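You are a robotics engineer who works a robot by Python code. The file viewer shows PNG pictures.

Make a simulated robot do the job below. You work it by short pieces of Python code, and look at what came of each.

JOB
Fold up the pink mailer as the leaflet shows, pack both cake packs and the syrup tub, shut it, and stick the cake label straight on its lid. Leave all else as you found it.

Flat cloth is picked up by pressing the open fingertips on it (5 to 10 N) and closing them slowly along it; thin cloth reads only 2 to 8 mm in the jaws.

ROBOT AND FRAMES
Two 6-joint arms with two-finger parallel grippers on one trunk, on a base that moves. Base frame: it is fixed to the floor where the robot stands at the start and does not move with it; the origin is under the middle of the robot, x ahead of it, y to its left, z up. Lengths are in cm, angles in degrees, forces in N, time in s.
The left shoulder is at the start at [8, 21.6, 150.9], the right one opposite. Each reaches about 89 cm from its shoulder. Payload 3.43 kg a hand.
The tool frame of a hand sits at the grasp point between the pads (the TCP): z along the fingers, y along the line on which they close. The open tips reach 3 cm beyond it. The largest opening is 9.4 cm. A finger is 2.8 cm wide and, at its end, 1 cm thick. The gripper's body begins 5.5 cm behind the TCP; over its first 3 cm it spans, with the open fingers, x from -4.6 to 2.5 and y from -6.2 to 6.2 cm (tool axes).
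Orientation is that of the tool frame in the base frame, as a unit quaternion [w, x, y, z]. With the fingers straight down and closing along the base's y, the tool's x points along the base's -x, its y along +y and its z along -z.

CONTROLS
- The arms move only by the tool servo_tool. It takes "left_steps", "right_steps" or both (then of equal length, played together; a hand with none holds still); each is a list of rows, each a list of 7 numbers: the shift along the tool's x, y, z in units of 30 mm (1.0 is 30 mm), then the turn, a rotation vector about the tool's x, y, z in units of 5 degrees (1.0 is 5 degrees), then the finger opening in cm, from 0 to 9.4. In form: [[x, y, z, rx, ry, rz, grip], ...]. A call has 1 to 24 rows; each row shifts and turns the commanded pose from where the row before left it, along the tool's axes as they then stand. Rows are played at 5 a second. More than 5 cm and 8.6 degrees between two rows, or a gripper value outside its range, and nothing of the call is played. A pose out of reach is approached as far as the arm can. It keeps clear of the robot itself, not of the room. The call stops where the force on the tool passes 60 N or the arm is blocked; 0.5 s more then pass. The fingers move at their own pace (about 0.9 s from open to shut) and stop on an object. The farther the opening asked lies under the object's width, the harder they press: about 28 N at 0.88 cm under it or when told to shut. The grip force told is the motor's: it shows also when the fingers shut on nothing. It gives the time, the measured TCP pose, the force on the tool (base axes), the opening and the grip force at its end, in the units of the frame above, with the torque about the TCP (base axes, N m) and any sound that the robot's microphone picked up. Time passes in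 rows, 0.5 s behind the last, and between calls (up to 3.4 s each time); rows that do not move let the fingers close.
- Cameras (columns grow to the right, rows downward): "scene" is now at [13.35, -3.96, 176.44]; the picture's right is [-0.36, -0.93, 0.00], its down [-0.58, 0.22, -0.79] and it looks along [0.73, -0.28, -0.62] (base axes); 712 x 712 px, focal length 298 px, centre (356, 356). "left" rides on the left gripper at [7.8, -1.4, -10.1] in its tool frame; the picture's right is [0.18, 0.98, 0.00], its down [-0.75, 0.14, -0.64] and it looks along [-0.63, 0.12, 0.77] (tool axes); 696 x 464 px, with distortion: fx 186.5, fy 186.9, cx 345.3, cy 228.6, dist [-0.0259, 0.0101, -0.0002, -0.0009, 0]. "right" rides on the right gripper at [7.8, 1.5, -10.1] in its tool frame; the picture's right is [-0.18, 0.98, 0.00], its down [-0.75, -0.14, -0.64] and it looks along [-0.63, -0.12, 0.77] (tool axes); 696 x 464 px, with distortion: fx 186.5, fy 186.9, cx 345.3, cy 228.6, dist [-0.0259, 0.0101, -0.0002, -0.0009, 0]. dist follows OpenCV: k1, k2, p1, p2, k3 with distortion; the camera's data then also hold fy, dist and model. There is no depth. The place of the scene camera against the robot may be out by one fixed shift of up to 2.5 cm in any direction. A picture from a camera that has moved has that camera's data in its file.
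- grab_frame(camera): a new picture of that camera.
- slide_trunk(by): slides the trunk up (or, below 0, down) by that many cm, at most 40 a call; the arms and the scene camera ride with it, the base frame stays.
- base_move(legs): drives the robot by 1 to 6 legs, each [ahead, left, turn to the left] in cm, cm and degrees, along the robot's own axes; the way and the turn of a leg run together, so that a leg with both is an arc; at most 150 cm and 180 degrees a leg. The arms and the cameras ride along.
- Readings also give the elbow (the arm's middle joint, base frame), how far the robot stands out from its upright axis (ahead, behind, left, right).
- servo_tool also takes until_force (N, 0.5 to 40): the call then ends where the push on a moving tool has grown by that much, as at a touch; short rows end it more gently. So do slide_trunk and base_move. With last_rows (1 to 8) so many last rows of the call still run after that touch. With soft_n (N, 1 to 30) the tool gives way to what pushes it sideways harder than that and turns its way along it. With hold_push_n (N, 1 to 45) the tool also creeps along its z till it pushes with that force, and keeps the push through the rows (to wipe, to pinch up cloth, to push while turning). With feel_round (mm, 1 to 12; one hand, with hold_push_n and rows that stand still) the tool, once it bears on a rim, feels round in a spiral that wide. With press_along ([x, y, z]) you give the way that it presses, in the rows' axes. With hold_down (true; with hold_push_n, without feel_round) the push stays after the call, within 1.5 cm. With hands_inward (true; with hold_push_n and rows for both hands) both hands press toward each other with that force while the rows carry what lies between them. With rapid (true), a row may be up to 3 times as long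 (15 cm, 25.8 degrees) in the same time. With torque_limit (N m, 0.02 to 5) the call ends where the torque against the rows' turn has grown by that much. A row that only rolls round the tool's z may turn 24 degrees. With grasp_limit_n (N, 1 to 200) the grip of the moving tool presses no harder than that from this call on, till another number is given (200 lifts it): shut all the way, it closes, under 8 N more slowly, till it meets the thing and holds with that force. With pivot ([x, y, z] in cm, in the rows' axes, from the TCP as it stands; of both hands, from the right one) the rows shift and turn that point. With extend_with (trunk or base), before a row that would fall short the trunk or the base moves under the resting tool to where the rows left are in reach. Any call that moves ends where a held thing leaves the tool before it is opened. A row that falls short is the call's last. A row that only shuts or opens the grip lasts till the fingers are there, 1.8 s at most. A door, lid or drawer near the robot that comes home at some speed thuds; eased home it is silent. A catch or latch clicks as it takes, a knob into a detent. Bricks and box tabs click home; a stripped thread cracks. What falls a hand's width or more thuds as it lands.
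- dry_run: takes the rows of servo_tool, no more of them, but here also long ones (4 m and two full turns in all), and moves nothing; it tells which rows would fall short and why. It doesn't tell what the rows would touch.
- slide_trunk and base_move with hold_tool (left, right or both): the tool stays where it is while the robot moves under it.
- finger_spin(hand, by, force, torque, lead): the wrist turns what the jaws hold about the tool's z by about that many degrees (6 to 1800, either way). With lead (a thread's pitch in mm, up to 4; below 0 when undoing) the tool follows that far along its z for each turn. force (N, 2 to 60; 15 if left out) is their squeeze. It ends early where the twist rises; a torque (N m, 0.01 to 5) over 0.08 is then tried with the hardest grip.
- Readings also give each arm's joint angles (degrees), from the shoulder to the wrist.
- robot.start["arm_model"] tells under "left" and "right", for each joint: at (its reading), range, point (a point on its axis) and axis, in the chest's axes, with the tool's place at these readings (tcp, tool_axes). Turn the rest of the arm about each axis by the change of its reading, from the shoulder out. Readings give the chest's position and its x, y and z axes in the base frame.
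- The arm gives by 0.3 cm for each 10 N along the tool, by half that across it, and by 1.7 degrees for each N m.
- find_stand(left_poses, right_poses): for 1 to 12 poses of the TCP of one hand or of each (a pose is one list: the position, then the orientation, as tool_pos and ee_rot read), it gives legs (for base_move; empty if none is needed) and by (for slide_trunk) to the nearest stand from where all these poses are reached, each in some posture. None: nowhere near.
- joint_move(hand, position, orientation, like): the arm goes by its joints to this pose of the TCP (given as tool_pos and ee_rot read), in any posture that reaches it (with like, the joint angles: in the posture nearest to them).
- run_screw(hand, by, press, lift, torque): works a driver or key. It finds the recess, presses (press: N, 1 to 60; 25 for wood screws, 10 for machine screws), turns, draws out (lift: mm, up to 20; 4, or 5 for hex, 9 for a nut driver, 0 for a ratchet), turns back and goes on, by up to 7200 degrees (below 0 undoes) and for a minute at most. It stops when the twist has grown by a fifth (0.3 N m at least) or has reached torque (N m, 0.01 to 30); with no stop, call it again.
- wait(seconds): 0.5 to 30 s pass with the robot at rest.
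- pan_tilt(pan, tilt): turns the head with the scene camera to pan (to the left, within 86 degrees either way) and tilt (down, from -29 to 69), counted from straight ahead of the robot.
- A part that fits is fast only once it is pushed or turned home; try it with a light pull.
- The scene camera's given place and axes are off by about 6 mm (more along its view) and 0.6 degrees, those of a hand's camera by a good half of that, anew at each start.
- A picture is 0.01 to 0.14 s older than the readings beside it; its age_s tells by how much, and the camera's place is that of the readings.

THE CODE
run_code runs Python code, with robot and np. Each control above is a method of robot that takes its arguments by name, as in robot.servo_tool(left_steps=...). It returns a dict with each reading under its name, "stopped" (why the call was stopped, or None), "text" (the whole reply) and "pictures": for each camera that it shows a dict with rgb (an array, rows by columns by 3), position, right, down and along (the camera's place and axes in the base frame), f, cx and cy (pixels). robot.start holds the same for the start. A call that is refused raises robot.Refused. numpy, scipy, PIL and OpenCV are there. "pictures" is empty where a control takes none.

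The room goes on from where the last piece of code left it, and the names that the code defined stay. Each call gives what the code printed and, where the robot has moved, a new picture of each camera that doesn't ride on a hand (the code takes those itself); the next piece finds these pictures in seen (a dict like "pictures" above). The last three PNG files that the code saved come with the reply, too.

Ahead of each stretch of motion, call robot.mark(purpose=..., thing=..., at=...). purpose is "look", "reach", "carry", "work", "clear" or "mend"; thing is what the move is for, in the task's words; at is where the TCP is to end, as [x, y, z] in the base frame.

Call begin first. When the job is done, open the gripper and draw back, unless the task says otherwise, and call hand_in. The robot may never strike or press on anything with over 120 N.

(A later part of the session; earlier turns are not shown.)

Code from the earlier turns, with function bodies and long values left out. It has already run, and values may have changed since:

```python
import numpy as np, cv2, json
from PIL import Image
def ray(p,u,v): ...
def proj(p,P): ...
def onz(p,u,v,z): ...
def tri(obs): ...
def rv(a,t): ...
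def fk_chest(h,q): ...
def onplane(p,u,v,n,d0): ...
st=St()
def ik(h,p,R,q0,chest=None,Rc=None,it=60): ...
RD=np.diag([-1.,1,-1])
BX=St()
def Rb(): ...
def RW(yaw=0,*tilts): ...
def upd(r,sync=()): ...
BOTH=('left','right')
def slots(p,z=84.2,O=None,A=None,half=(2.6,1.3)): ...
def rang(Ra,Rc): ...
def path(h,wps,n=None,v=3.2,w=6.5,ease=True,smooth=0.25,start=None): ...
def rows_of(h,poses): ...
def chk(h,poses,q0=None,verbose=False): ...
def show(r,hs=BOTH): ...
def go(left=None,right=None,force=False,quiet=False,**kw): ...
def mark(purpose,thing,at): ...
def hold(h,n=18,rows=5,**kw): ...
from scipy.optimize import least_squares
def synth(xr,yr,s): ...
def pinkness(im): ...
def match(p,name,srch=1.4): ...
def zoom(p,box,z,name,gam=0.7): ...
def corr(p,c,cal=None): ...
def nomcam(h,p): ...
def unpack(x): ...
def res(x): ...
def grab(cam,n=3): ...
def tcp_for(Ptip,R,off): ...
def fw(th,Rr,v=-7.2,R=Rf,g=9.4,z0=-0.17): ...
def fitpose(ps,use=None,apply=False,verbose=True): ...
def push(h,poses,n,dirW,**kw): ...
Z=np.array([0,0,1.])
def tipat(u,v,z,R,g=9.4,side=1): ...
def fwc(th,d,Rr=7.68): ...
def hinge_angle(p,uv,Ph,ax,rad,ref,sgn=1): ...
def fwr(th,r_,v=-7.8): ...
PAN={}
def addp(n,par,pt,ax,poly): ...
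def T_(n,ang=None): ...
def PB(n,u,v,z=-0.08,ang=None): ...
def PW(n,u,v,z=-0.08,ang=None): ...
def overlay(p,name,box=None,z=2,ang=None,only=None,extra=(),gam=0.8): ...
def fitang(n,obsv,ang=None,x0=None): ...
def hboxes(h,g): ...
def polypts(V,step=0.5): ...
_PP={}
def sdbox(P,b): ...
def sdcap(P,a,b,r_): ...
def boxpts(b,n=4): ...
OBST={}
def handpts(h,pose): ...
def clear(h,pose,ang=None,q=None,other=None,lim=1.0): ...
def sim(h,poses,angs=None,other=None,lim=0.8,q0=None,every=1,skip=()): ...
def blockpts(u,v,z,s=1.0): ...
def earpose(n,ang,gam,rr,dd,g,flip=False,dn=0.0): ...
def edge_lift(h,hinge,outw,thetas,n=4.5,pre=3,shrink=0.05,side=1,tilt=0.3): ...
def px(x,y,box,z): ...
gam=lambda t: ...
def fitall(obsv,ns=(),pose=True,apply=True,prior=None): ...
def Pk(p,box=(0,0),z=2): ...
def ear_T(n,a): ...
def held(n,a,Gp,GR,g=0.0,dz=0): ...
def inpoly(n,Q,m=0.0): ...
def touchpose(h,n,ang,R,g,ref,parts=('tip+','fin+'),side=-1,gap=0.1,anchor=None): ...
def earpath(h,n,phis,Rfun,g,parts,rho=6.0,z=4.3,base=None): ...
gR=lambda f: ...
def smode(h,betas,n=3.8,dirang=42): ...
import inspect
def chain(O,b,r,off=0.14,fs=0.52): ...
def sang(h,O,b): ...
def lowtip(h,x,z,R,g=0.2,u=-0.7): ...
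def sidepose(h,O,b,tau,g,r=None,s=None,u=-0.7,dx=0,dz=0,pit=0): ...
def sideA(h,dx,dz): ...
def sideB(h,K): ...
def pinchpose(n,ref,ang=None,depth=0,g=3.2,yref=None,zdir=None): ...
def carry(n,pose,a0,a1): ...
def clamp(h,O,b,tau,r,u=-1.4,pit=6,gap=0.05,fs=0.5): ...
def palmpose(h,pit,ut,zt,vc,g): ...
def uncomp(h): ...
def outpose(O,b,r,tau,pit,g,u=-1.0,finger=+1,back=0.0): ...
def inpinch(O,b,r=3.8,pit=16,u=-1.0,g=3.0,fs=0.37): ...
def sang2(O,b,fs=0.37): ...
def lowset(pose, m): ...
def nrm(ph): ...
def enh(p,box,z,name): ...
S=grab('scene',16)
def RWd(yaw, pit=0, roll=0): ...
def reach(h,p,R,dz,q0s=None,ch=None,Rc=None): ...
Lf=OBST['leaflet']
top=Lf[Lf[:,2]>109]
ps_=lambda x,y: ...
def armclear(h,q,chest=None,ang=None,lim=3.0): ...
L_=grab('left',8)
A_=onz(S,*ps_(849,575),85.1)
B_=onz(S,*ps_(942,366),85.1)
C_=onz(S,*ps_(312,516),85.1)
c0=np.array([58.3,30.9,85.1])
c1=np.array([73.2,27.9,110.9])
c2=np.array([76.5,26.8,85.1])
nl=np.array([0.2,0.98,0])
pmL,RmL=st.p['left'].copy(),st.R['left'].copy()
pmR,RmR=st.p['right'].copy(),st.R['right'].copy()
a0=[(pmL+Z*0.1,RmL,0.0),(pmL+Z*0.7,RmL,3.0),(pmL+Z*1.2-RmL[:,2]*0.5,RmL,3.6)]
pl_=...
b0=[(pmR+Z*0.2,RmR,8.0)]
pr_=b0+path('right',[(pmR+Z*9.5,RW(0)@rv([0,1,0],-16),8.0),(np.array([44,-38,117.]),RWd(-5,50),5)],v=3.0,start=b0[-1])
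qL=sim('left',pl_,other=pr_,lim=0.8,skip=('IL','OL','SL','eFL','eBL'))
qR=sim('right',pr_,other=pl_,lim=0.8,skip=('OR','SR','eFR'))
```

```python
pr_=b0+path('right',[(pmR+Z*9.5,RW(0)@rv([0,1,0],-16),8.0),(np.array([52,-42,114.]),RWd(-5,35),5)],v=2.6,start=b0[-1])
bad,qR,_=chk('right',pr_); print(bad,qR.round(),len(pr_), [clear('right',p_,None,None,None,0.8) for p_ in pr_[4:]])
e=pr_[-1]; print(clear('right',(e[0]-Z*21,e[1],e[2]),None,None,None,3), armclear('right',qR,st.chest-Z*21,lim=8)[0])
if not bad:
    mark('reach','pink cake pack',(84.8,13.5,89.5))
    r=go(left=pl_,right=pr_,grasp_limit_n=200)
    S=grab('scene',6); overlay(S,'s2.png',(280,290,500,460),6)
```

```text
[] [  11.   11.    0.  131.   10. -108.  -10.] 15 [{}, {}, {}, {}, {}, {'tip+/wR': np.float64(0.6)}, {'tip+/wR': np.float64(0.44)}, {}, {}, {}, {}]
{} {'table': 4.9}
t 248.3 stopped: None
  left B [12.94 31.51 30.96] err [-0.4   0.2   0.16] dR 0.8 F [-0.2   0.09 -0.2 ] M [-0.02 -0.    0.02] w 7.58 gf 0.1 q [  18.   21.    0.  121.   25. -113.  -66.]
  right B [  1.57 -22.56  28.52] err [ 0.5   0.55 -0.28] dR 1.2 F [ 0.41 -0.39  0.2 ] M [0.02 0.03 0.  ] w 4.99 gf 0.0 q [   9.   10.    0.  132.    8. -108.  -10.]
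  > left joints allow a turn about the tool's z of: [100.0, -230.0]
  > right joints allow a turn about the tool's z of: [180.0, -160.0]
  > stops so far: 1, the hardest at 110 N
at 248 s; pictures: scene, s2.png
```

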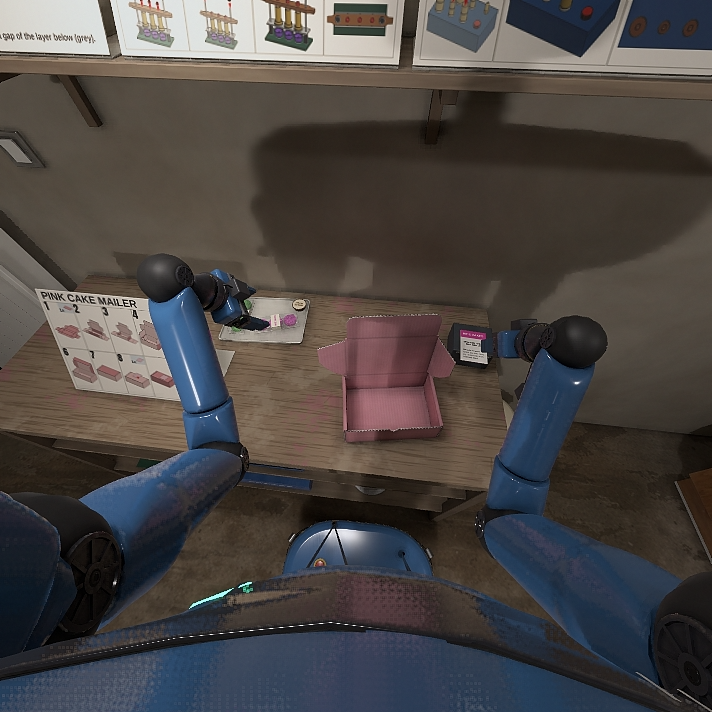

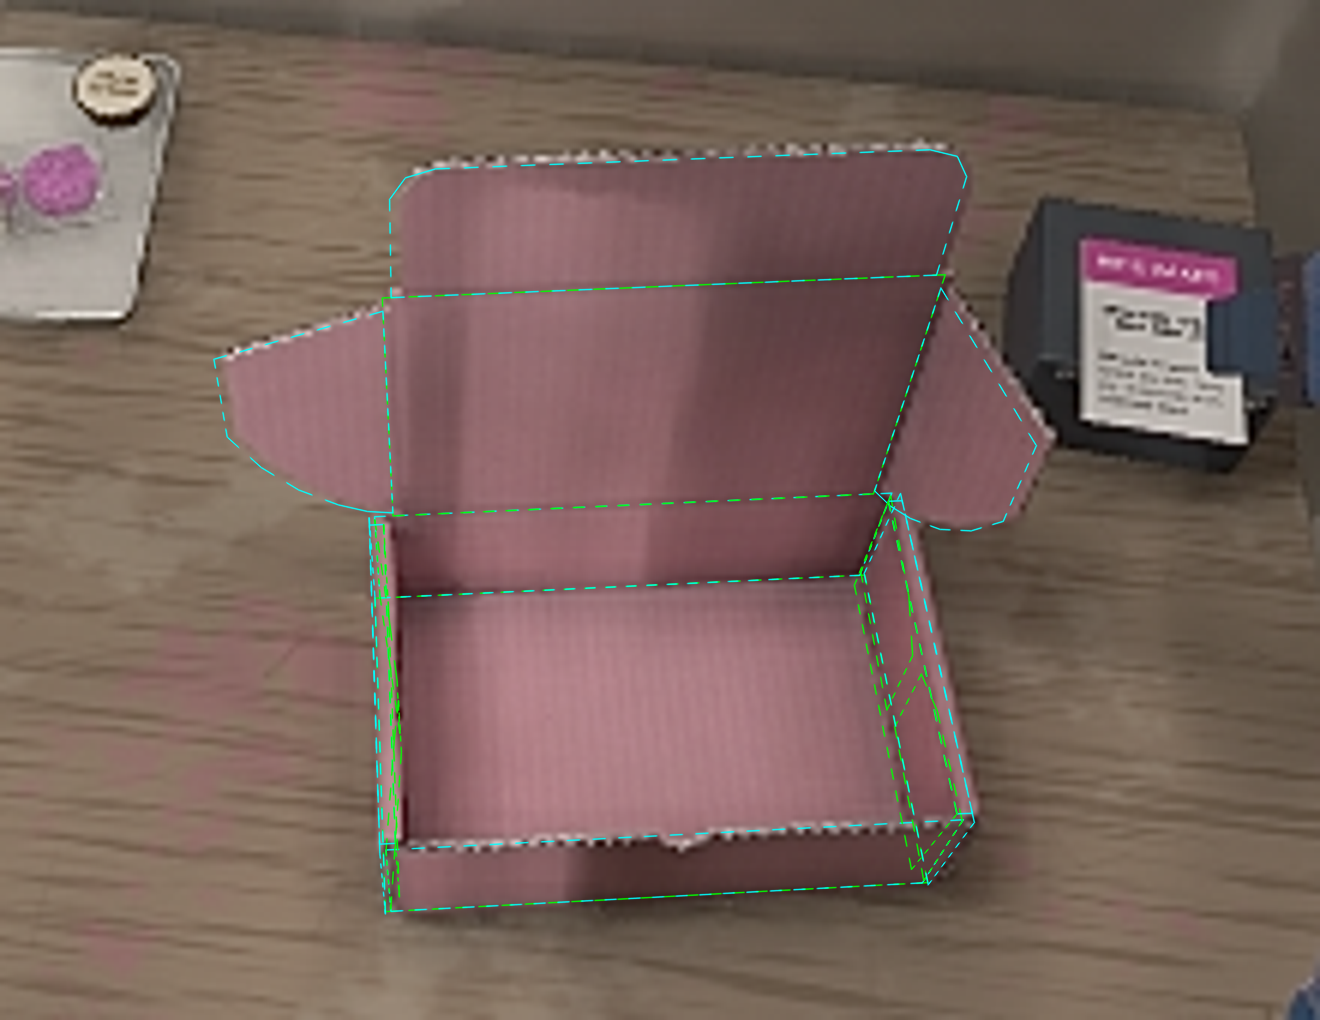

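```python
upd(st.r,BOTH)
L0=grab('left',6); R0=grab('right',6)
c=clear('left',(st.p['left']-Z*20,st.R['left'],7.6),None,None,None,2.5); a=armclear('left',st.q['left'],st.chest-Z*20,lim=3)[0]
c2_=clear('right',(st.p['right']-Z*20,st.R['right'],5),None,None,None,2.5); a2=armclear('right',st.q['right'],st.chest-Z*20,lim=3)[0]
print(c,a,c2_,a2)
def trunk(by,**kw):
    r=upd(robot.slide_trunk(by=by,**kw),BOTH); show(r); print(st.chest); return r
if not(c or a or c2_ or a2):
    r=trunk(-20)
    L1=grab('left',8); S1=grab('scene',10)
    zoom(L1,(0,0,696,464),2,'l.png',0.9); zoom(L0,(0,0,696,464),2,'l0.png',0.9)
```

```text
{} {} {} {}
t 251.3 stopped: None
  left B [12.92 31.48 11.08] err [0. 0. 0.] dR 0.0 F [ 0.3   0.01 -0.6 ] M [0. 0. 0.] w 7.58 gf 0.1 q [  18.   20.    0.  121.   25. -113.  -67.]
  right B [  1.57 -22.36   8.59] err [0. 0. 0.] dR 0.0 F [ 0.02 -0.7   0.9 ] M [ 0.01  0.03 -0.04] w 4.99 gf 0.1 q [   9.   10.    0.  131.    8. -107.  -10.]
  > stops so far: 1, the hardest at 110 N
[  5.99  -6.6  123.06]
at 251 s; pictures: scene, l.png, l0.png
```

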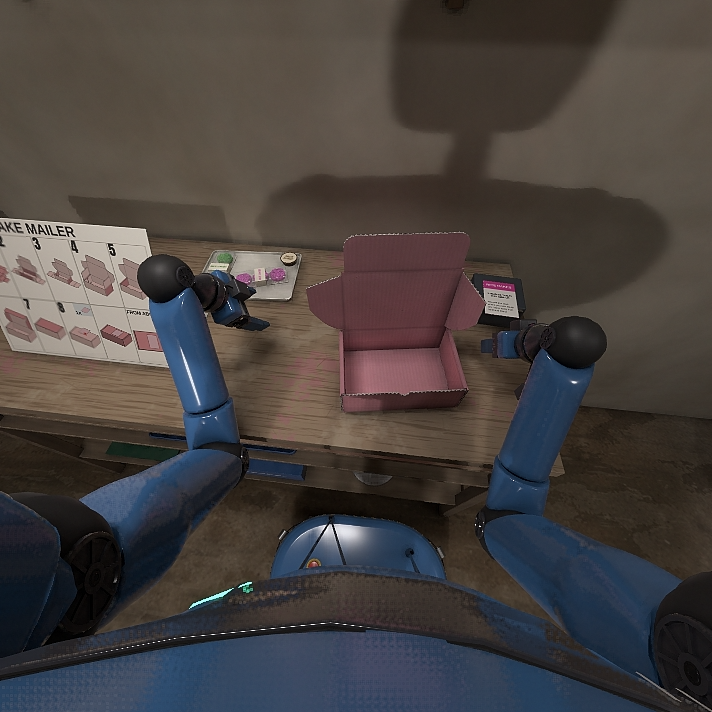

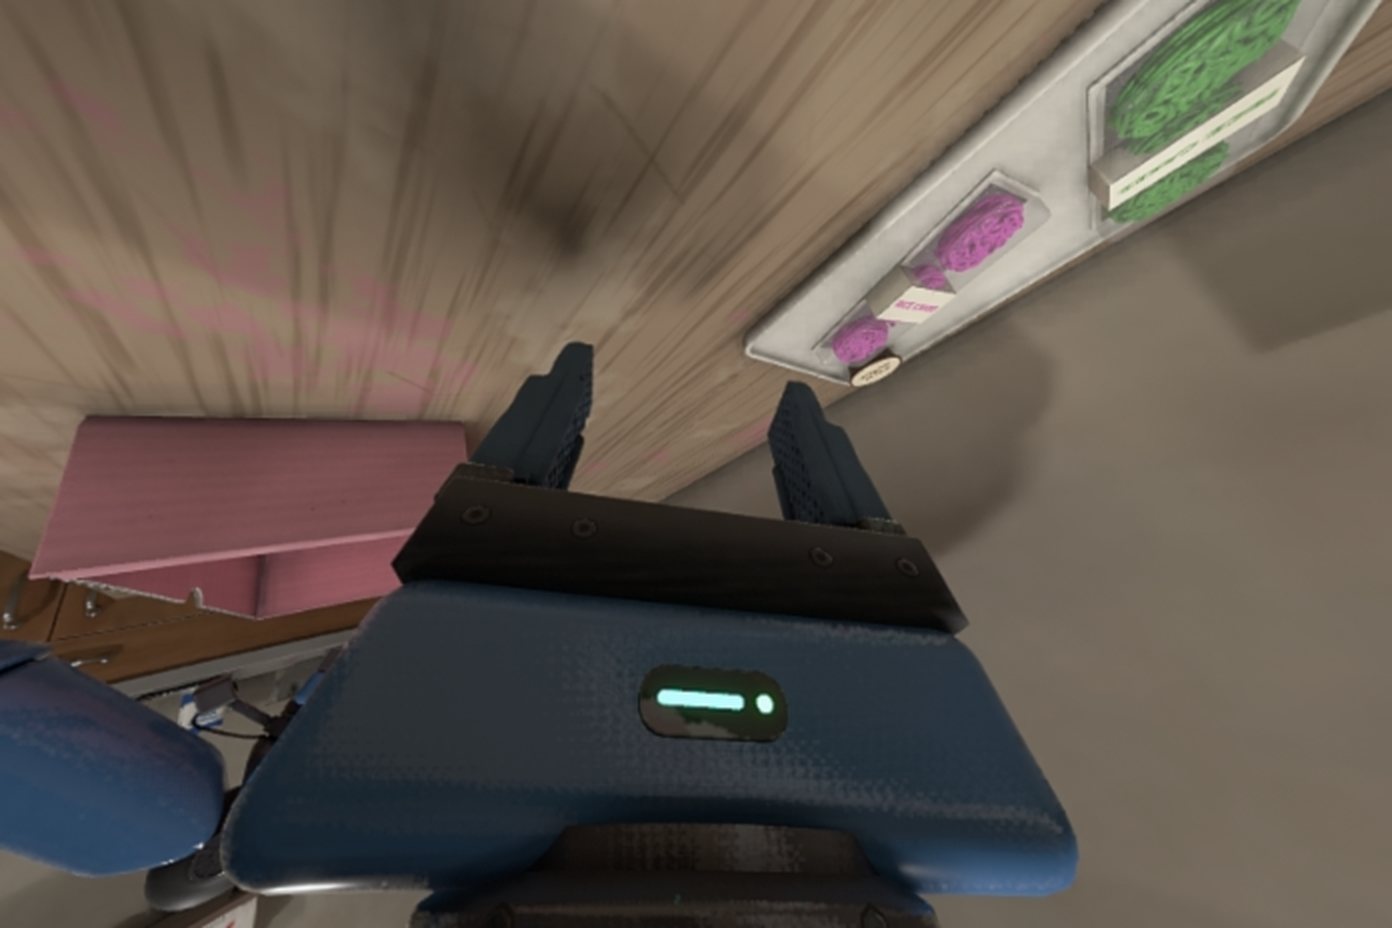

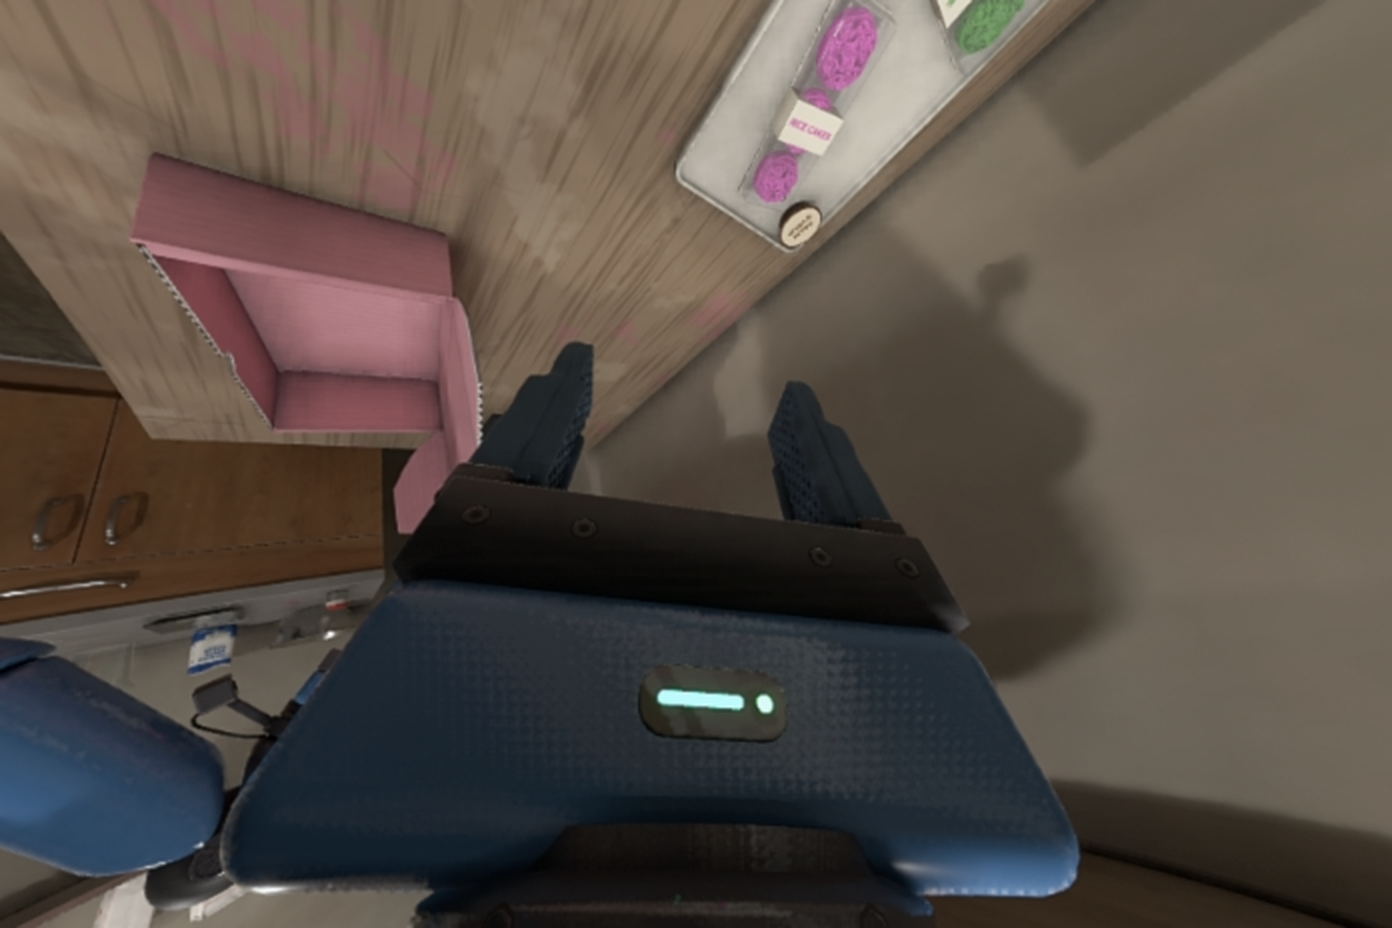

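```python
zoom(L1,(390,70,540,205),9,'a.png',1.2); zoom(L0,(350,0,470,135),9,'b.png',1.2); zoom(L1,(520,0,696,130),7,'c.png',1.2)
```

```text
at 251 s; pictures: a.png, b.png, c.png
```

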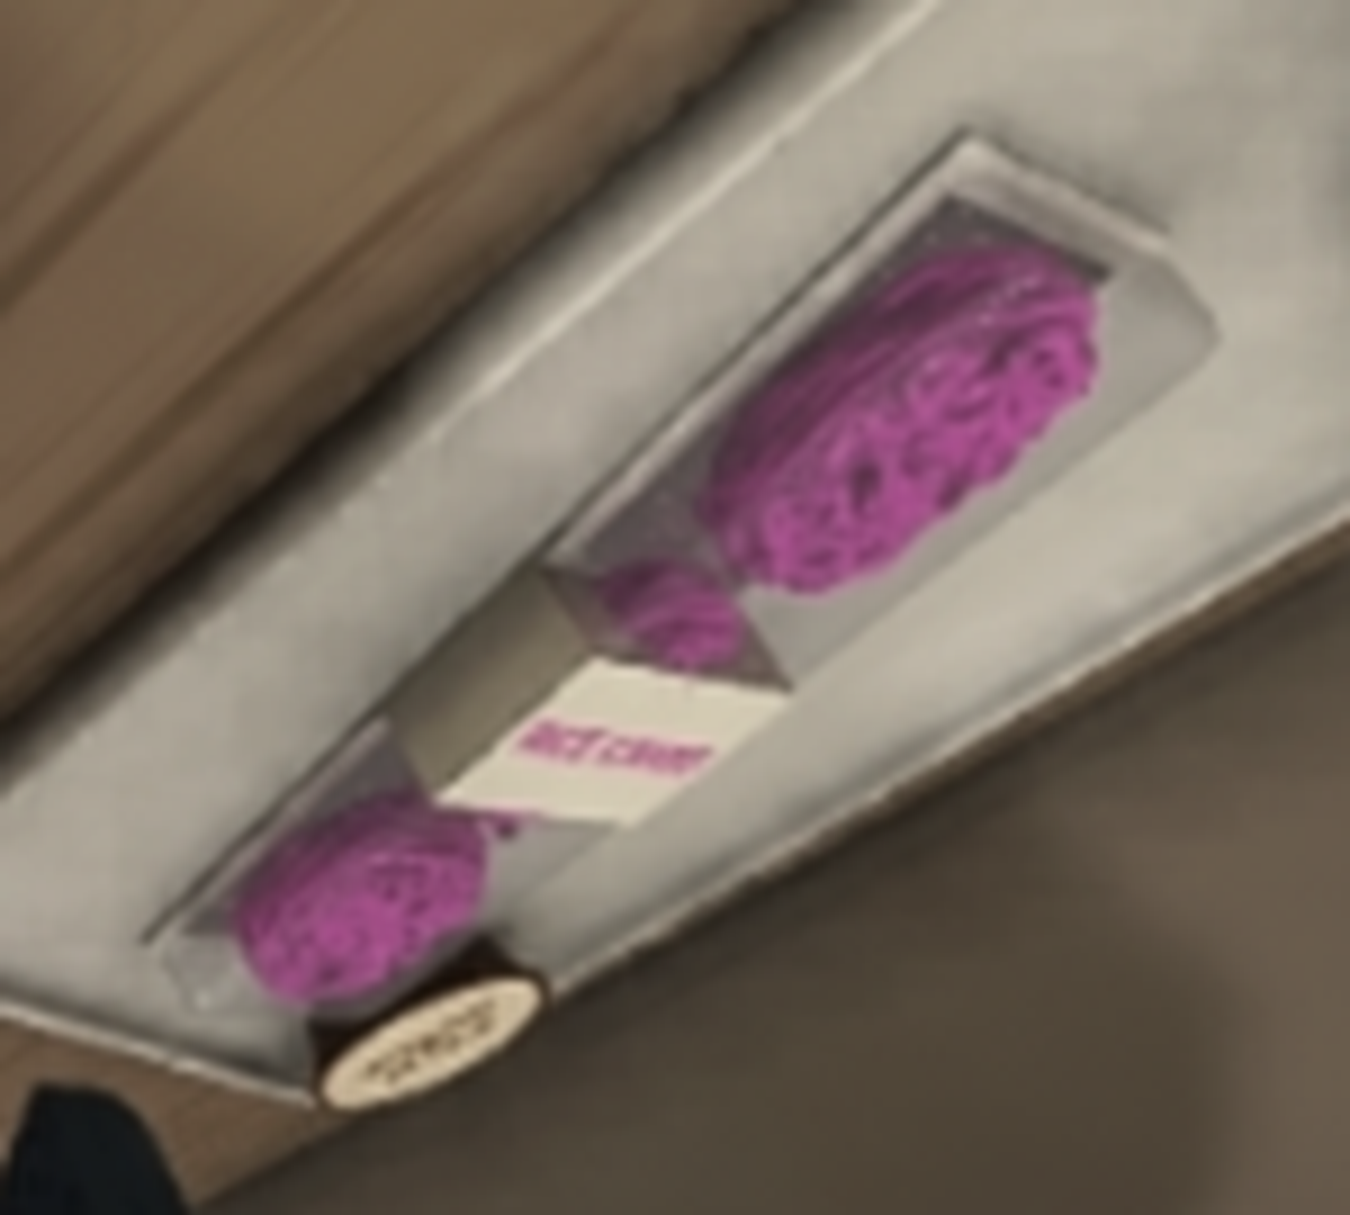

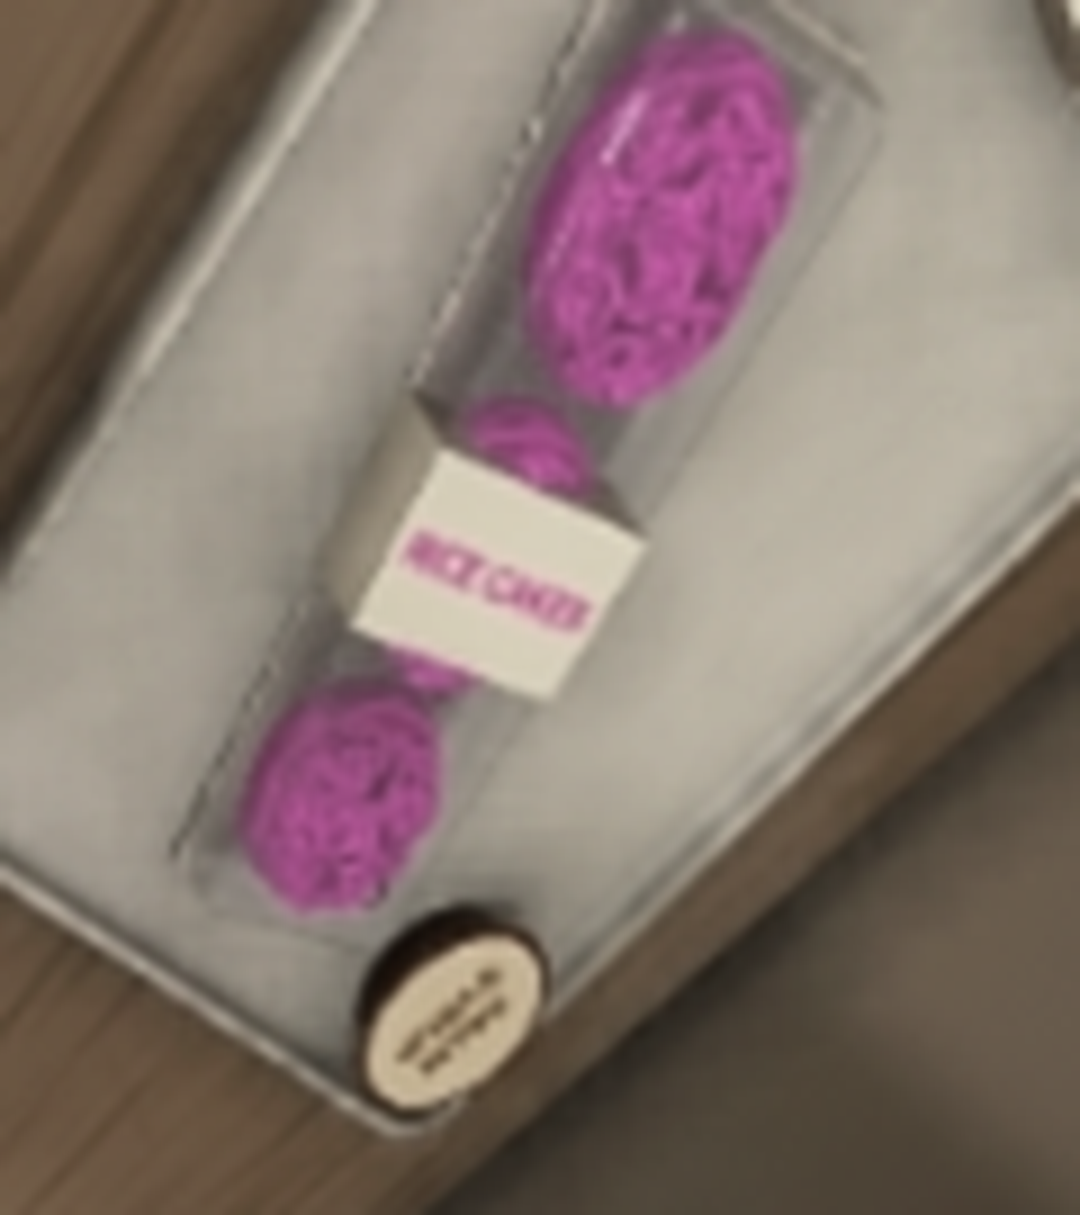

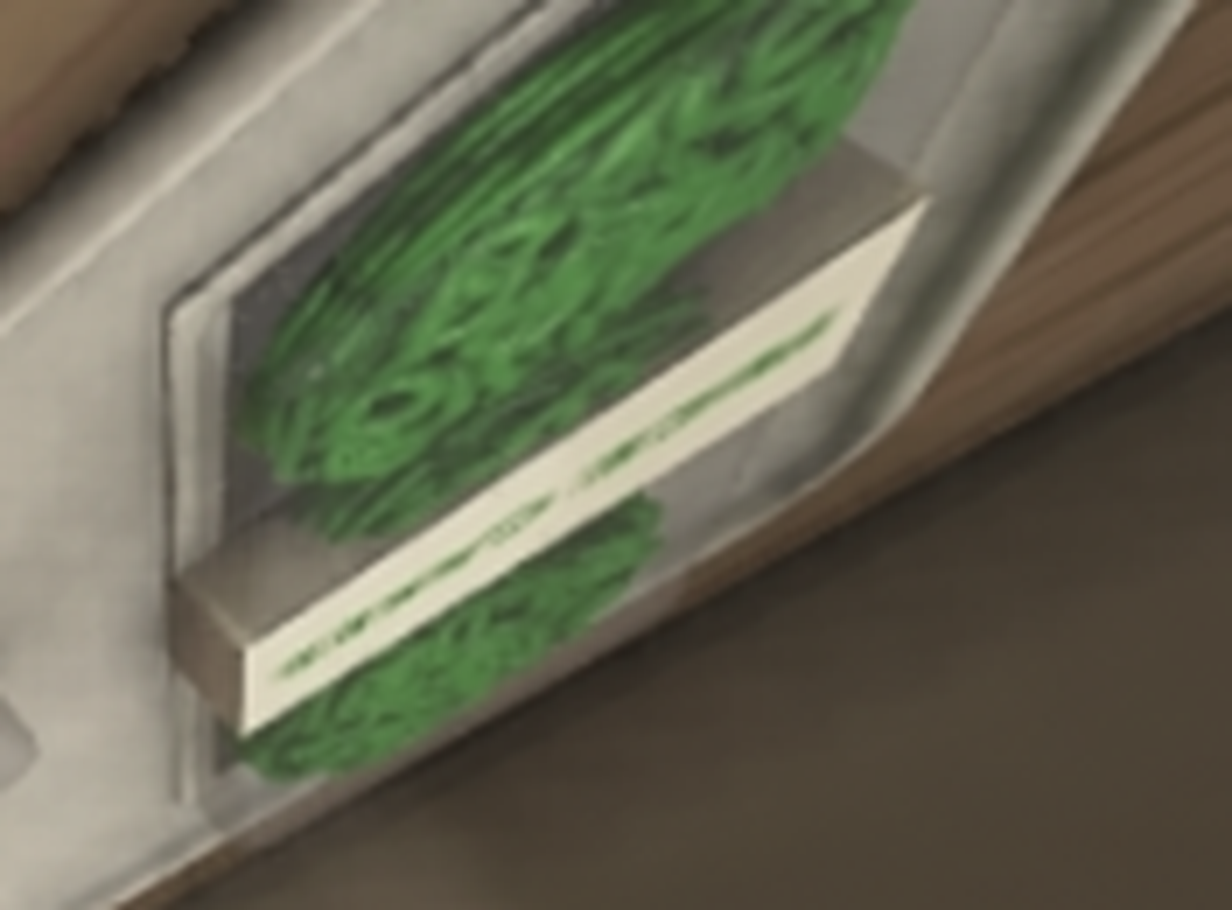

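```python
px=lambda p,box,z:(lambda x,y:(p,(box[0]+x/z-.5,box[1]+y/z-.5)))
a_=px(L1,(390,70),9); b_=px(L0,(350,0),9); c_=px(L1,(520,0),7)
S_old=S
def fitpack(obs,x0,fix=None):
    def pt(x,k):
        cx,cy,yaw,L,Wd,H,bw,z0=x; e1=rv([0,0,1],yaw)@[1,0,0]; e2=rv([0,0,1],yaw)@[0,1,0]
        return np.array([cx,cy,z0])+e1*k[1]*(bw if k[0]=='b' else L)/2+e2*k[2]*(Wd+(0.06 if k[0]=='b' else 0))/2+Z*H*k[3]
    def f(x):
        out=[]
        for (p,uv),k in obs:
            o,d=ray(p,*uv); P=pt(x,k)-o; out+=list((P-d*(P@d))/(0.05+0.4*np.linalg.norm(P)/p['f']))
        if fix: out+=[(x[i]-v)/0.05 for i,v in fix.items()]
        out.append((x[7]-85.2)/0.3)
        return out
    s_=least_squares(f,x0,loss='soft_l1'); print(s_.x.round(2),np.abs(s_.fun).max().round(1),np.round(np.sqrt(np.mean(s_.fun**2)),2)); return s_.x
# pink: e1 along +y (left), e2 toward the robot
ob=[(a_(596,659),('b',1,1,1)),(a_(793,692),('b',1,-1,1)),(a_(626,824),('b',-1,-1,1)),(a_(437,801),('b',-1,1,1)),(a_(540,568),('b',1,1,0)),(a_(385,712),('b',-1,1,0)),
(a_(967,127),('p',1,1,0)),(a_(143,943),('p',-1,1,0)),(a_(1222,335),('p',1,-1,1)),(a_(1168,240),('p',1,-1,0)),
(b_(442,449),('b',1,1,1)),(b_(649,540),('b',1,-1,1)),(b_(550,699),('b',-1,-1,1)),(b_(351,624),('b',-1,1,1)),(b_(415,393),('b',1,1,0)),(b_(172,858),('p',-1,1,0))]
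PK=fitpack(ob,[84.8,13.5,98,14.5,5.3,3.3,2.8,85.2])
zoom(S1,(195,240,315,310),11,'s.png',1.0)
print(tri([a_(433,1043),b_(453,1023)]))
```

```text
[87.18 14.   96.88 14.92  5.25  1.83  2.93 85.48] 1.4 0.47
Traceback (most recent call last):
  File "code136", line 22, in <module>
    print(tri([a_(433,1043),b_(453,1023)]))
          ~~~^^^^^^^^^^^^^^^^^^^^^^^^^^^^^
  File "code3", line 23, in tri
    for p,u,v in obs:
        ^^^^^
ValueError: not enough values to unpack (expected 3, got 2)
at 251 s; pictures: s.png
```

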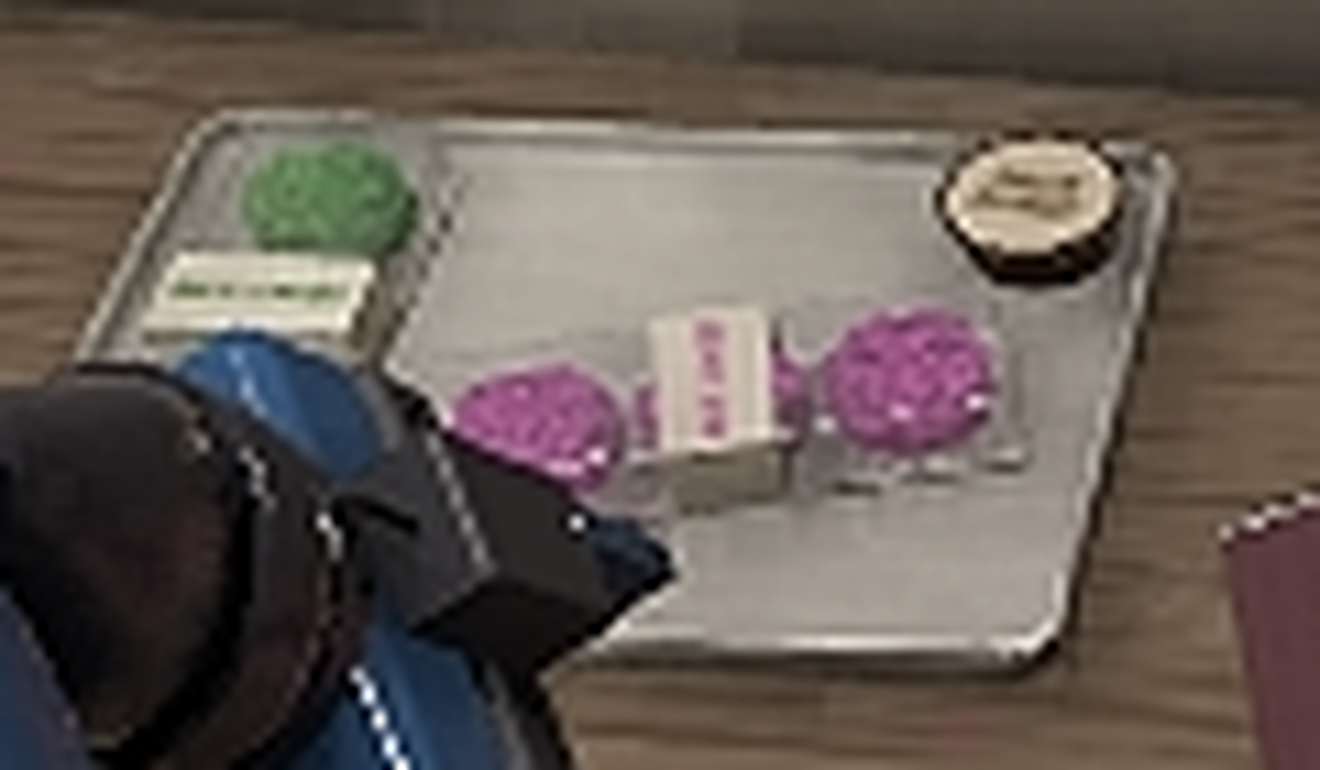

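```python
s_a=px(S_old,(210,285),12); s_b=px(S1,(195,240),11)
ob2=ob+[(s_a(729,357),('b',1,-1,1)),(s_a(832,348),('b',-1,-1,1)),(s_a(850,488),('b',-1,1,1)),(s_a(742,503),('b',1,1,1)),
(s_b(650,317),('b',1,-1,1)),(s_b(768,306),('b',-1,-1,1)),(s_b(780,438),('b',-1,1,1)),(s_b(661,453),('b',1,1,1)),(s_b(672,512),('b',1,1,0)),(s_b(785,497),('b',-1,1,0))]
PK=fitpack(ob2,PK)
og=[(c_(246,648),('b',-1,-1,1)),(c_(930,197),('b',-1,1,1)),(c_(832,364),('b',1,1,1)),(c_(243,737),('b',1,-1,1)),(c_(178,578),('b',-1,-1,0)),(c_(168,308),('p',-1,-1,0)),(c_(180,800),('p',1,-1,0)),
(s_a(290,299),('b',1,1,1)),(s_a(480,302),('b',1,-1,1)),(s_a(452,380),('b',-1,-1,1)),(s_a(265,372),('b',-1,1,1)),(s_b(182,250),('b',1,1,1)),(s_b(378,258),('b',1,-1,1)),(s_b(348,333),('b',-1,-1,1)),(s_b(140,328),('b',-1,1,1))]
GK=fitpack(og,[90.5,26,-11,14.9,5.25,1.9,2.9,85.4]); GK=fitpack(og,GK,{3:PK[3],4:PK[4],5:PK[5],7:PK[7]})
T3=lambda *o:tri([(p,*uv) for p,uv in o])
print(T3(a_(433,1043),b_(453,1023)),T3(a_(433,1043),b_(453,1023),s_a(1075,228),s_b(1030,195)))
for xy in ((1040,283),(938,200),(1125,190)): print(onz(S1,*s_b(*xy)[1],85.4).round(1),onz(S1,*s_b(*xy)[1],87.9).round(1))
for xy in ((1040,660),(1170,150),(215,113)): print('rim',onz(S1,*s_b(*xy)[1],86.0).round(1))
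print(T3(a_(317,1105),b_(400,1135),s_b(1170,150)))
```

```text
[86.97 14.05 96.99 14.83  5.22  1.79  2.92 85.58] 1.4 0.62
[90.9  26.13 -8.28 14.76  5.19  1.78  2.89 85.84] 2.1 0.71
[91.2  26.19 -8.21 14.83  5.23  1.8   2.89 85.61] 1.8 0.73
(array([94.35,  6.31, 86.93]), [0.03, 0.03]) (array([94.26,  6.3 , 86.86]), [0.12, 0.1, 0.17, 0.17])
[92.2  6.3 85.4] [89.1  5.7 87.9]
[95.9  9.2 85.4] [92.7  8.6 87.9]
[96.   4.1 85.4] [92.7  3.6 87.9]
rim [77.4  5.6 86. ]
rim [96.8  2.8 86. ]
rim [100.6  29.5  86. ]
(array([96.39,  2.62, 86.03]), [0.32, 0.09, 0.25])
at 251 s; pictures: none, as the robot has not moved
```

```python
def Rg(yaw,pit,roll):  # roll about the item's long axis (hand's -y side lower), pit in the pads' plane
    return rv([0,0,1],yaw)@rv([1,0,0],roll)@RD@rv([0,1,0],-pit)
R=Rg(-83,0,6); print(R[:,2].round(2),R[:,1].round(2)); R=Rg(-8,23,12); print(R[:,2].round(2),R[:,1].round(2))
for dz in (0,-4,-8):
    for pit in (0,12):
        for roll in range(0,15,1):
            R=Rg(-83,pit,roll); p=np.array([87,14.05,85.9+1.4*np.sin(np.radians(pit))])-R[:,2]*3
            q,e,er,_=reach('left',p,R,dz,[np.array([10,66,0,26,0,-89,-82.])]); q2,e2,er2,_=reach('left',p+Z*6-np.array([0.3,0,0]),R,dz,[q])
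            if e<.05 and q[3]>12: print('pink',dz,pit,roll,q.round().astype(int),round(e2,1),armclear('left',q,st.chest+Z*dz,lim=6)[0]); break
    for roll in (8,12):
      for off in (0,2.5):
        for pit in range(10,40,1):
            R=Rg(-8.2,pit,roll); p=np.array([91.2-off,26.2+off*.144,86.0+1.4*np.sin(np.radians(pit))])-R[:,2]*3
            q,e,er,_=reach('left',p,R,dz,[np.array([22,64,0,28,8,-74,-24.])])
            if e<.05 and q[3]>12: print('green',dz,'roll',roll,'off',off,'pit',pit,q.round().astype(int),armclear('left',q,st.chest+Z*dz,lim=6)[0]); break
    for yaw in (-10,-40):
        for pit in range(10,60,1):
            R=Rg(yaw,pit,0); p=np.array([94.3,6.3,86.0])-R@[1.0,0,3]
            q,e,er,_=reach('left',p,R,dz,[np.array([5,60,0,34,2,-64,-3.])])
            if e<.05 and q[3]>12: print('tub',dz,yaw,pit,q.round().astype(int),armclear('left',q,st.chest+Z*dz,lim=6)[0]); break
```

```text
[ 0.1   0.01 -0.99] [0.99 0.12 0.1 ]
[ 0.41  0.14 -0.9 ] [0.14 0.97 0.21]
pink 0 0 6 [ 11  70   0  18  -1 -82 -83] 0.0 {}
pink 0 12 5 [ 15  72   0  12  12 -80 -90] 58.5 {'leaflet': 5.7}
green 0 roll 8 off 0 pit 18 [ 20  71   0  15  -2 -66 -18] {'leaflet': 1.0}
green 0 roll 8 off 2.5 pit 11 [ 19  72   0  12  -4 -72 -17] {'leaflet': 1.1}
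green 0 roll 12 off 0 pit 17 [ 18  69   0  17  -7 -67 -16] {'leaflet': 2.4}
green 0 roll 12 off 2.5 pit 10 [ 18  72   0  12  -9 -72 -15] {'leaflet': 2.5}
tub 0 -10 29 [  6  70   0  14   3 -55  -7] {}
tub 0 -40 39 [ 12  69   0  12  31 -54 -54] {}
pink -4 0 4 [ 11  76   0  12   0 -84 -83] 39.8 {}
pink -4 12 4 [ 15  71   0  23  12 -89 -88] 0.0 {'leaflet': 5.8}
green -4 roll 8 off 0 pit 16 [ 19  73   0  17  -3 -73 -18] {'leaflet': 1.3}
green -4 roll 8 off 2.5 pit 10 [ 19  71   0  23  -5 -82 -18] {'leaflet': 1.4}
green -4 roll 12 off 0 pit 15 [ 18  72   0  19  -7 -73 -17] {'leaflet': 2.7}
green -4 roll 12 off 2.5 pit 10 [ 18  68   0  29  -9 -84 -17] {'leaflet': 2.8}
tub -4 -10 27 [  6  71   0  20   3 -64  -6] {}
tub -4 -40 34 [ 11  73   0  12  25 -61 -48] {}
pink -8 0 3 [ 11  78   0  15   0 -90 -84] 0.0 {}
pink -8 12 2 [ 15  79   0  12  12 -89 -88] 2.9 {'leaflet': 5.7}
green -8 roll 8 off 0 pit 15 [ 19  75   0  21  -3 -79 -18] {'leaflet': 1.6}
green -8 roll 8 off 2.5 pit 10 [ 19  71   0  29  -5 -89 -18] {'leaflet': 1.6}
green -8 roll 12 off 0 pit 14 [ 18  74   0  22  -7 -80 -17] {'leaflet': 3.0}
green -8 roll 12 off 2.5 pit 10 [ 18  69   0  34  -9 -90 -18] {'leaflet': 3.0}
tub -8 -10 25 [  6  76   0  16   3 -67  -6] {}
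tub -8 -40 32 [ 11  74   0  18  22 -69 -44] {}
at 251 s; pictures: none, as the robot has not moved
```

```python
Rp=Rg(PK[2]-180,6,5)
cP=np.array([PK[0],PK[1],86.0]); gP=cP-Rp[:,2]*3
pre=(gP+Z*10.2,Rp,7.2)
pl_=path('left',[(np.array([77,13,98.5]),rv([0,1,0],-12)@RWd(-78,12),7.4),pre],v=3.0)
pr_=path('right',[(np.array([53,-41,101.5]),RWd(-5,42),5)],n=len(pl_))
qL=sim('left',pl_,lim=2,every=2); qR=sim('right',pr_,lim=2,every=3)
e=pr_[-1]; print(clear('right',(e[0]-Z*6,e[1],e[2]),None,None,None,3), armclear('right',qR,st.chest-Z*6,lim=8)[0],armclear('left',qL,st.chest-Z*6,lim=8)[0])
print(chk('left',[(gP+Z*6,Rp,7)],q0=qL))
```

```text
0 [13.7 31.6 11.2] q [  18   22  120   24 -113  -67] dq1  {}
2 [18.9 32.1 12.2] q [  16   33  105   20 -115  -71] dq8 !!UNREACH 0.4 1.2 {}
3 [21.9 32.4 12.8] q [  15   39   95   17 -115  -73] dq9 !!UNREACH 0.6 1.7 {}
4 [24.9 32.8 13.2] q [  14   46   84   14 -115  -76] dq10 !!UNREACH 0.3 0.8 {}
6 [30.9 33.8 13.8] q [  13   60   57    8 -109  -82] dq14  {}
8 [33.9 34.3 14. ] q [  13   71   34    6 -100  -85] dq7  {}
0 [  1.6 -22.3   8.9] q [   9   10  132    8 -108  -10] dq0  {}
3 [  1.8 -22.2  11.9] q [   9   13  134    9 -110   -9] dq0  {}
6 [  2.  -22.1  15.2] q [  10   16  137   10 -113   -7] dq1  {}
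8 [  2.  -22.1  16.3] q [  10   17  138   11 -113   -7] dq0  {}
{'body/wR': np.float64(3.0)} {'table': 0.8} {'leaflet': 7.8}
([], array([ 12.74,  68.92,   0.  ,  30.85,   5.61, -94.34, -85.15]), np.float64(5.363526062260718))
at 251 s; pictures: none, as the robot has not moved
```

```python
for p,yaw,pit in (((50,-41,101),-5,42),((48,-44,101),-10,50),((46,-48,101),-15,45),((48,-48,101),-15,55),((50,-44,101),-10,30),((47,-44,100),-10,35)):
    R=RWd(yaw,pit); q,e,er,_=ik('right',np.array(p,float),R,st.q['right']); o,pts=armclear('right',q,st.chest-Z*6,lim=12)
    print(p,yaw,pit,q.round().astype(int),round(e,1),o,pts[3].round(0),clear('right',(np.array(p)-Z*6,R,5),None,None,None,4))
pl_=path('left',[(np.array([77,13,98.0]),rv([0,1,0],-17)@RWd(-78,12),7.4),pre],v=3.0)
print(chk('left',pl_))
```

```text
(50, -41, 101) -5 42 [  12   14    0  143   12 -115   -7] 0.0 {'F': 11.7, 'eFR': 11.8, 'OR': 11.4, 'SR': 11.7, 'table': 2.4} [ 21. -34.  83.] {}
(48, -44, 101) -10 50 [  18    7    0  146   14 -104   -8] 0.0 {'table': 5.2} [ 17. -33.  82.] {}
(46, -48, 101) -15 45 [  24   10    0  145   15 -112   -8] 0.0 {'table': 4.5} [ 18. -35.  82.] {}
(48, -48, 101) -15 55 [ 23   5   0 145  15 -96  -9] 0.0 {'table': 5.6} [ 16. -33.  81.] {}
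(50, -44, 101) -10 30 [  13   22    0  136    9 -115   -6] 4.9 {'F': 10.5, 'eFR': 10.6, 'OR': 10.1, 'SR': 10.5, 'IR': 10.8, 'table': -0.6} [ 26. -36.  85.] {}
(47, -44, 100) -10 35 [  17   15    0  143   11 -115   -8] 2.9 {'table': 2.4} [ 21. -35.  83.] {}
([], array([ 12.74,  70.88,   0.  ,  34.27,   5.67, -99.7 , -84.62]), np.float64(16.87838398183014))
at 251 s; pictures: none, as the robot has not moved
```

```python
pr_=path('right',[(np.array([50,-45,101.]),RWd(-10,54),5)],n=len(pl_)); print(chk('right',pr_))
r=go(left=pl_,right=pr_)
upd(st.r,BOTH)
L2=grab('left',8); S2=grab('scene',6)
def drawpack(p,name,box,z,packs,extra=(),gam=1.0):
    im=np.array(Image.fromarray((255*(p['rgb']/255.)**gam).astype(np.uint8)).crop(box).resize((int((box[2]-box[0])*z),int((box[3]-box[1])*z)),Image.LANCZOS))
    f=lambda P:tuple(((proj(p,P)+.5-box[:2])*z).astype(int))
    for x in packs:
        cx,cy,yaw,L,Wd,H,bw,z0=x; e1=rv([0,0,1],yaw)@[1,0,0]; e2=rv([0,0,1],yaw)@[0,1,0]
        for l,hh,col in((L,0,(0,255,255)),(L,H,(0,255,0)),(bw,H,(255,0,0))):
            for a in(1,-1):
                for b in(1,-1): cv2.circle(im,f(np.array([cx,cy,z0+hh])+e1*a*l/2+e2*b*Wd/2),4,col,1)
    for P in extra: cv2.circle(im,f(P),2,(255,255,0),-1)
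    Image.fromarray(im).save(name)
TUB=np.array([94.3,6.3,86.9]); ring=lambda c,r_:[c+r_*np.array([np.cos(a),np.sin(a),0]) for a in np.linspace(0,6.28,24)]
drawpack(L2,'l.png',(200,0,600,300),3.4,[PK,GK],ring(TUB,2.55))
```

```text
([], array([ 18.47,   6.39,   0.  , 143.32,  15.09, -96.98,  -9.34]), np.float64(1.9430607622537934))
t 253.6 stopped: None
  left B [33.92 34.2  14.  ] err [-0.01 -0.1   0.03] dR 0.3 F [0.28 0.61 0.  ] M [-0.04 -0.   -0.03] w 7.28 gf 0.0 q [  13.   71.    0.   35.    6. -100.  -85.]
  right B [ -0.71 -26.32  15.71] err [ 0.13 -0.16 -0.09] dR 0.3 F [ 0.01 -0.4   0.  ] M [-0.03  0.03 -0.03] w 4.99 gf 0.0 q [ 18.   6.   0. 143.  15. -97. -10.]
  > left joints allow a turn about the tool's z of: [80.0, -250.0]
  > right joints allow a turn about the tool's z of: [180.0, -160.0]
  > stops so far: 1, the hardest at 110 N
at 254 s; pictures: scene, l.png
```

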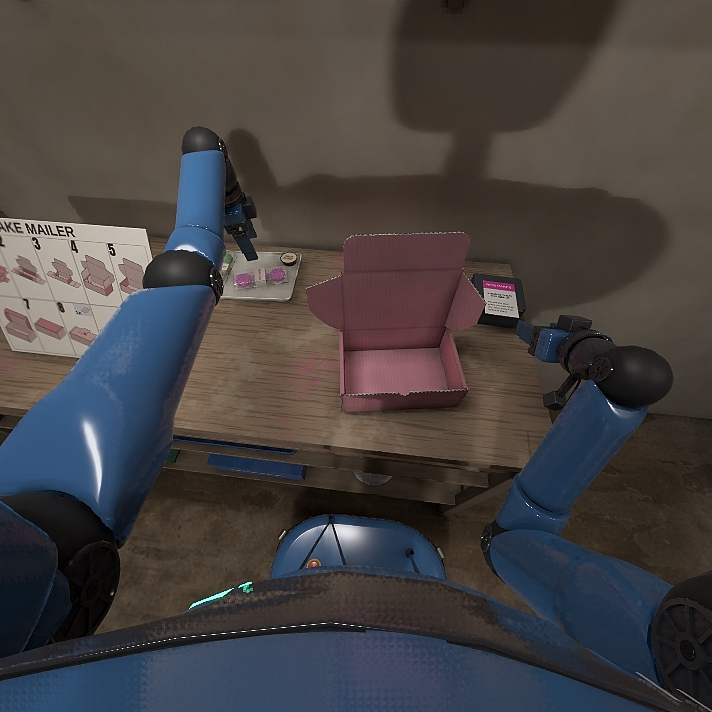

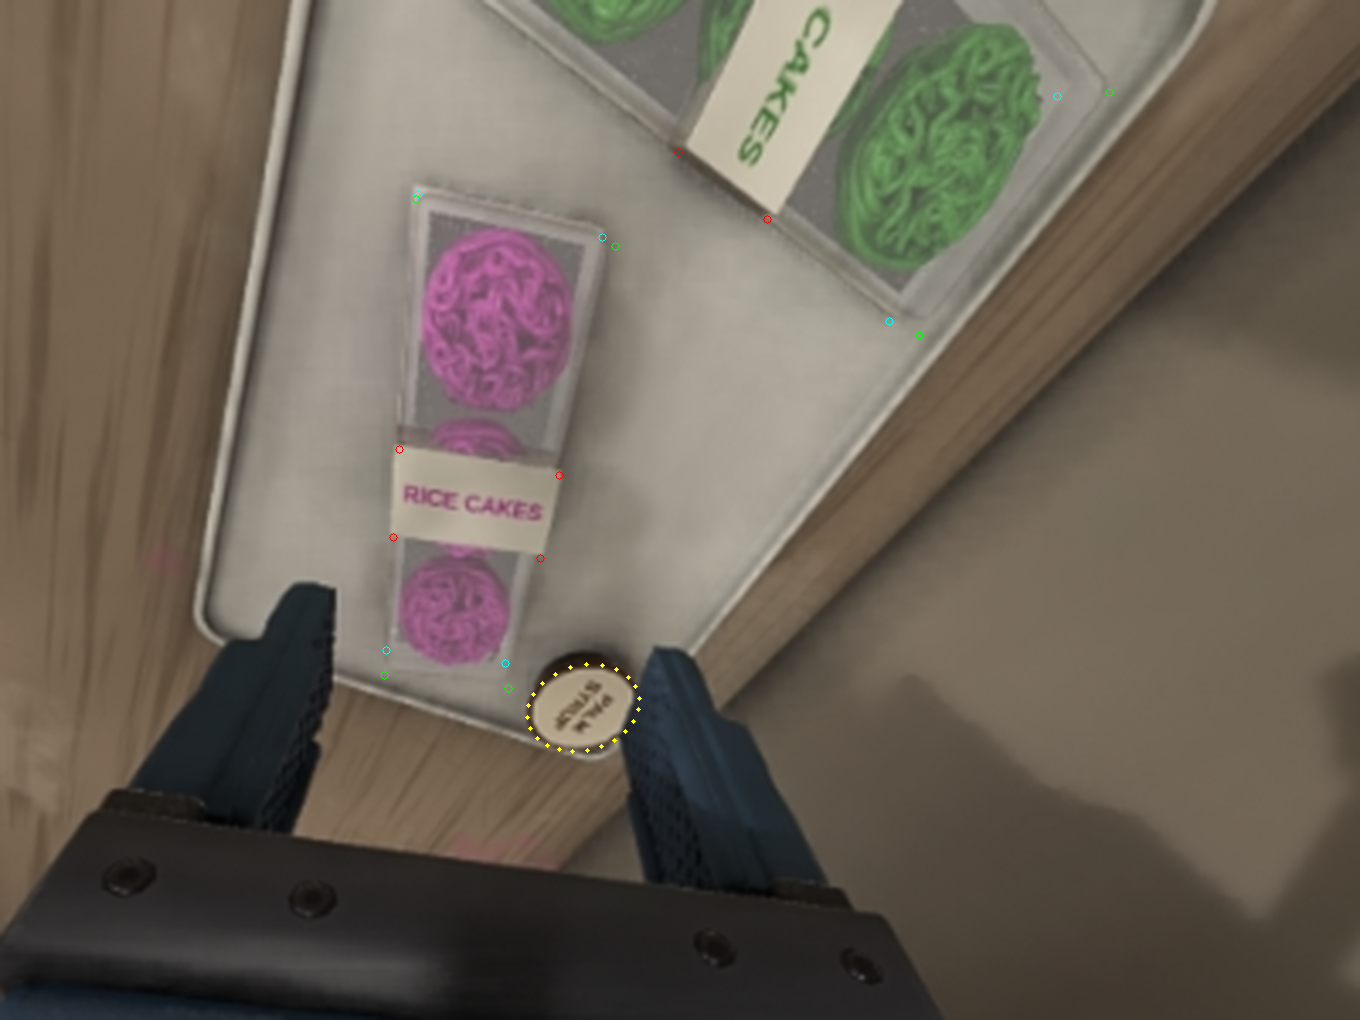

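```python
ps=grab('scene'); pl=grab('left')
zoom(ps,(0,0,712,712),1.4,'a.png',0.8)
drawpack(pl,'b.png',(0,0,696,464),2,[PK,GK],ring(TUB,2.55))
```

```text
at 254 s; pictures: a.png, b.png
```

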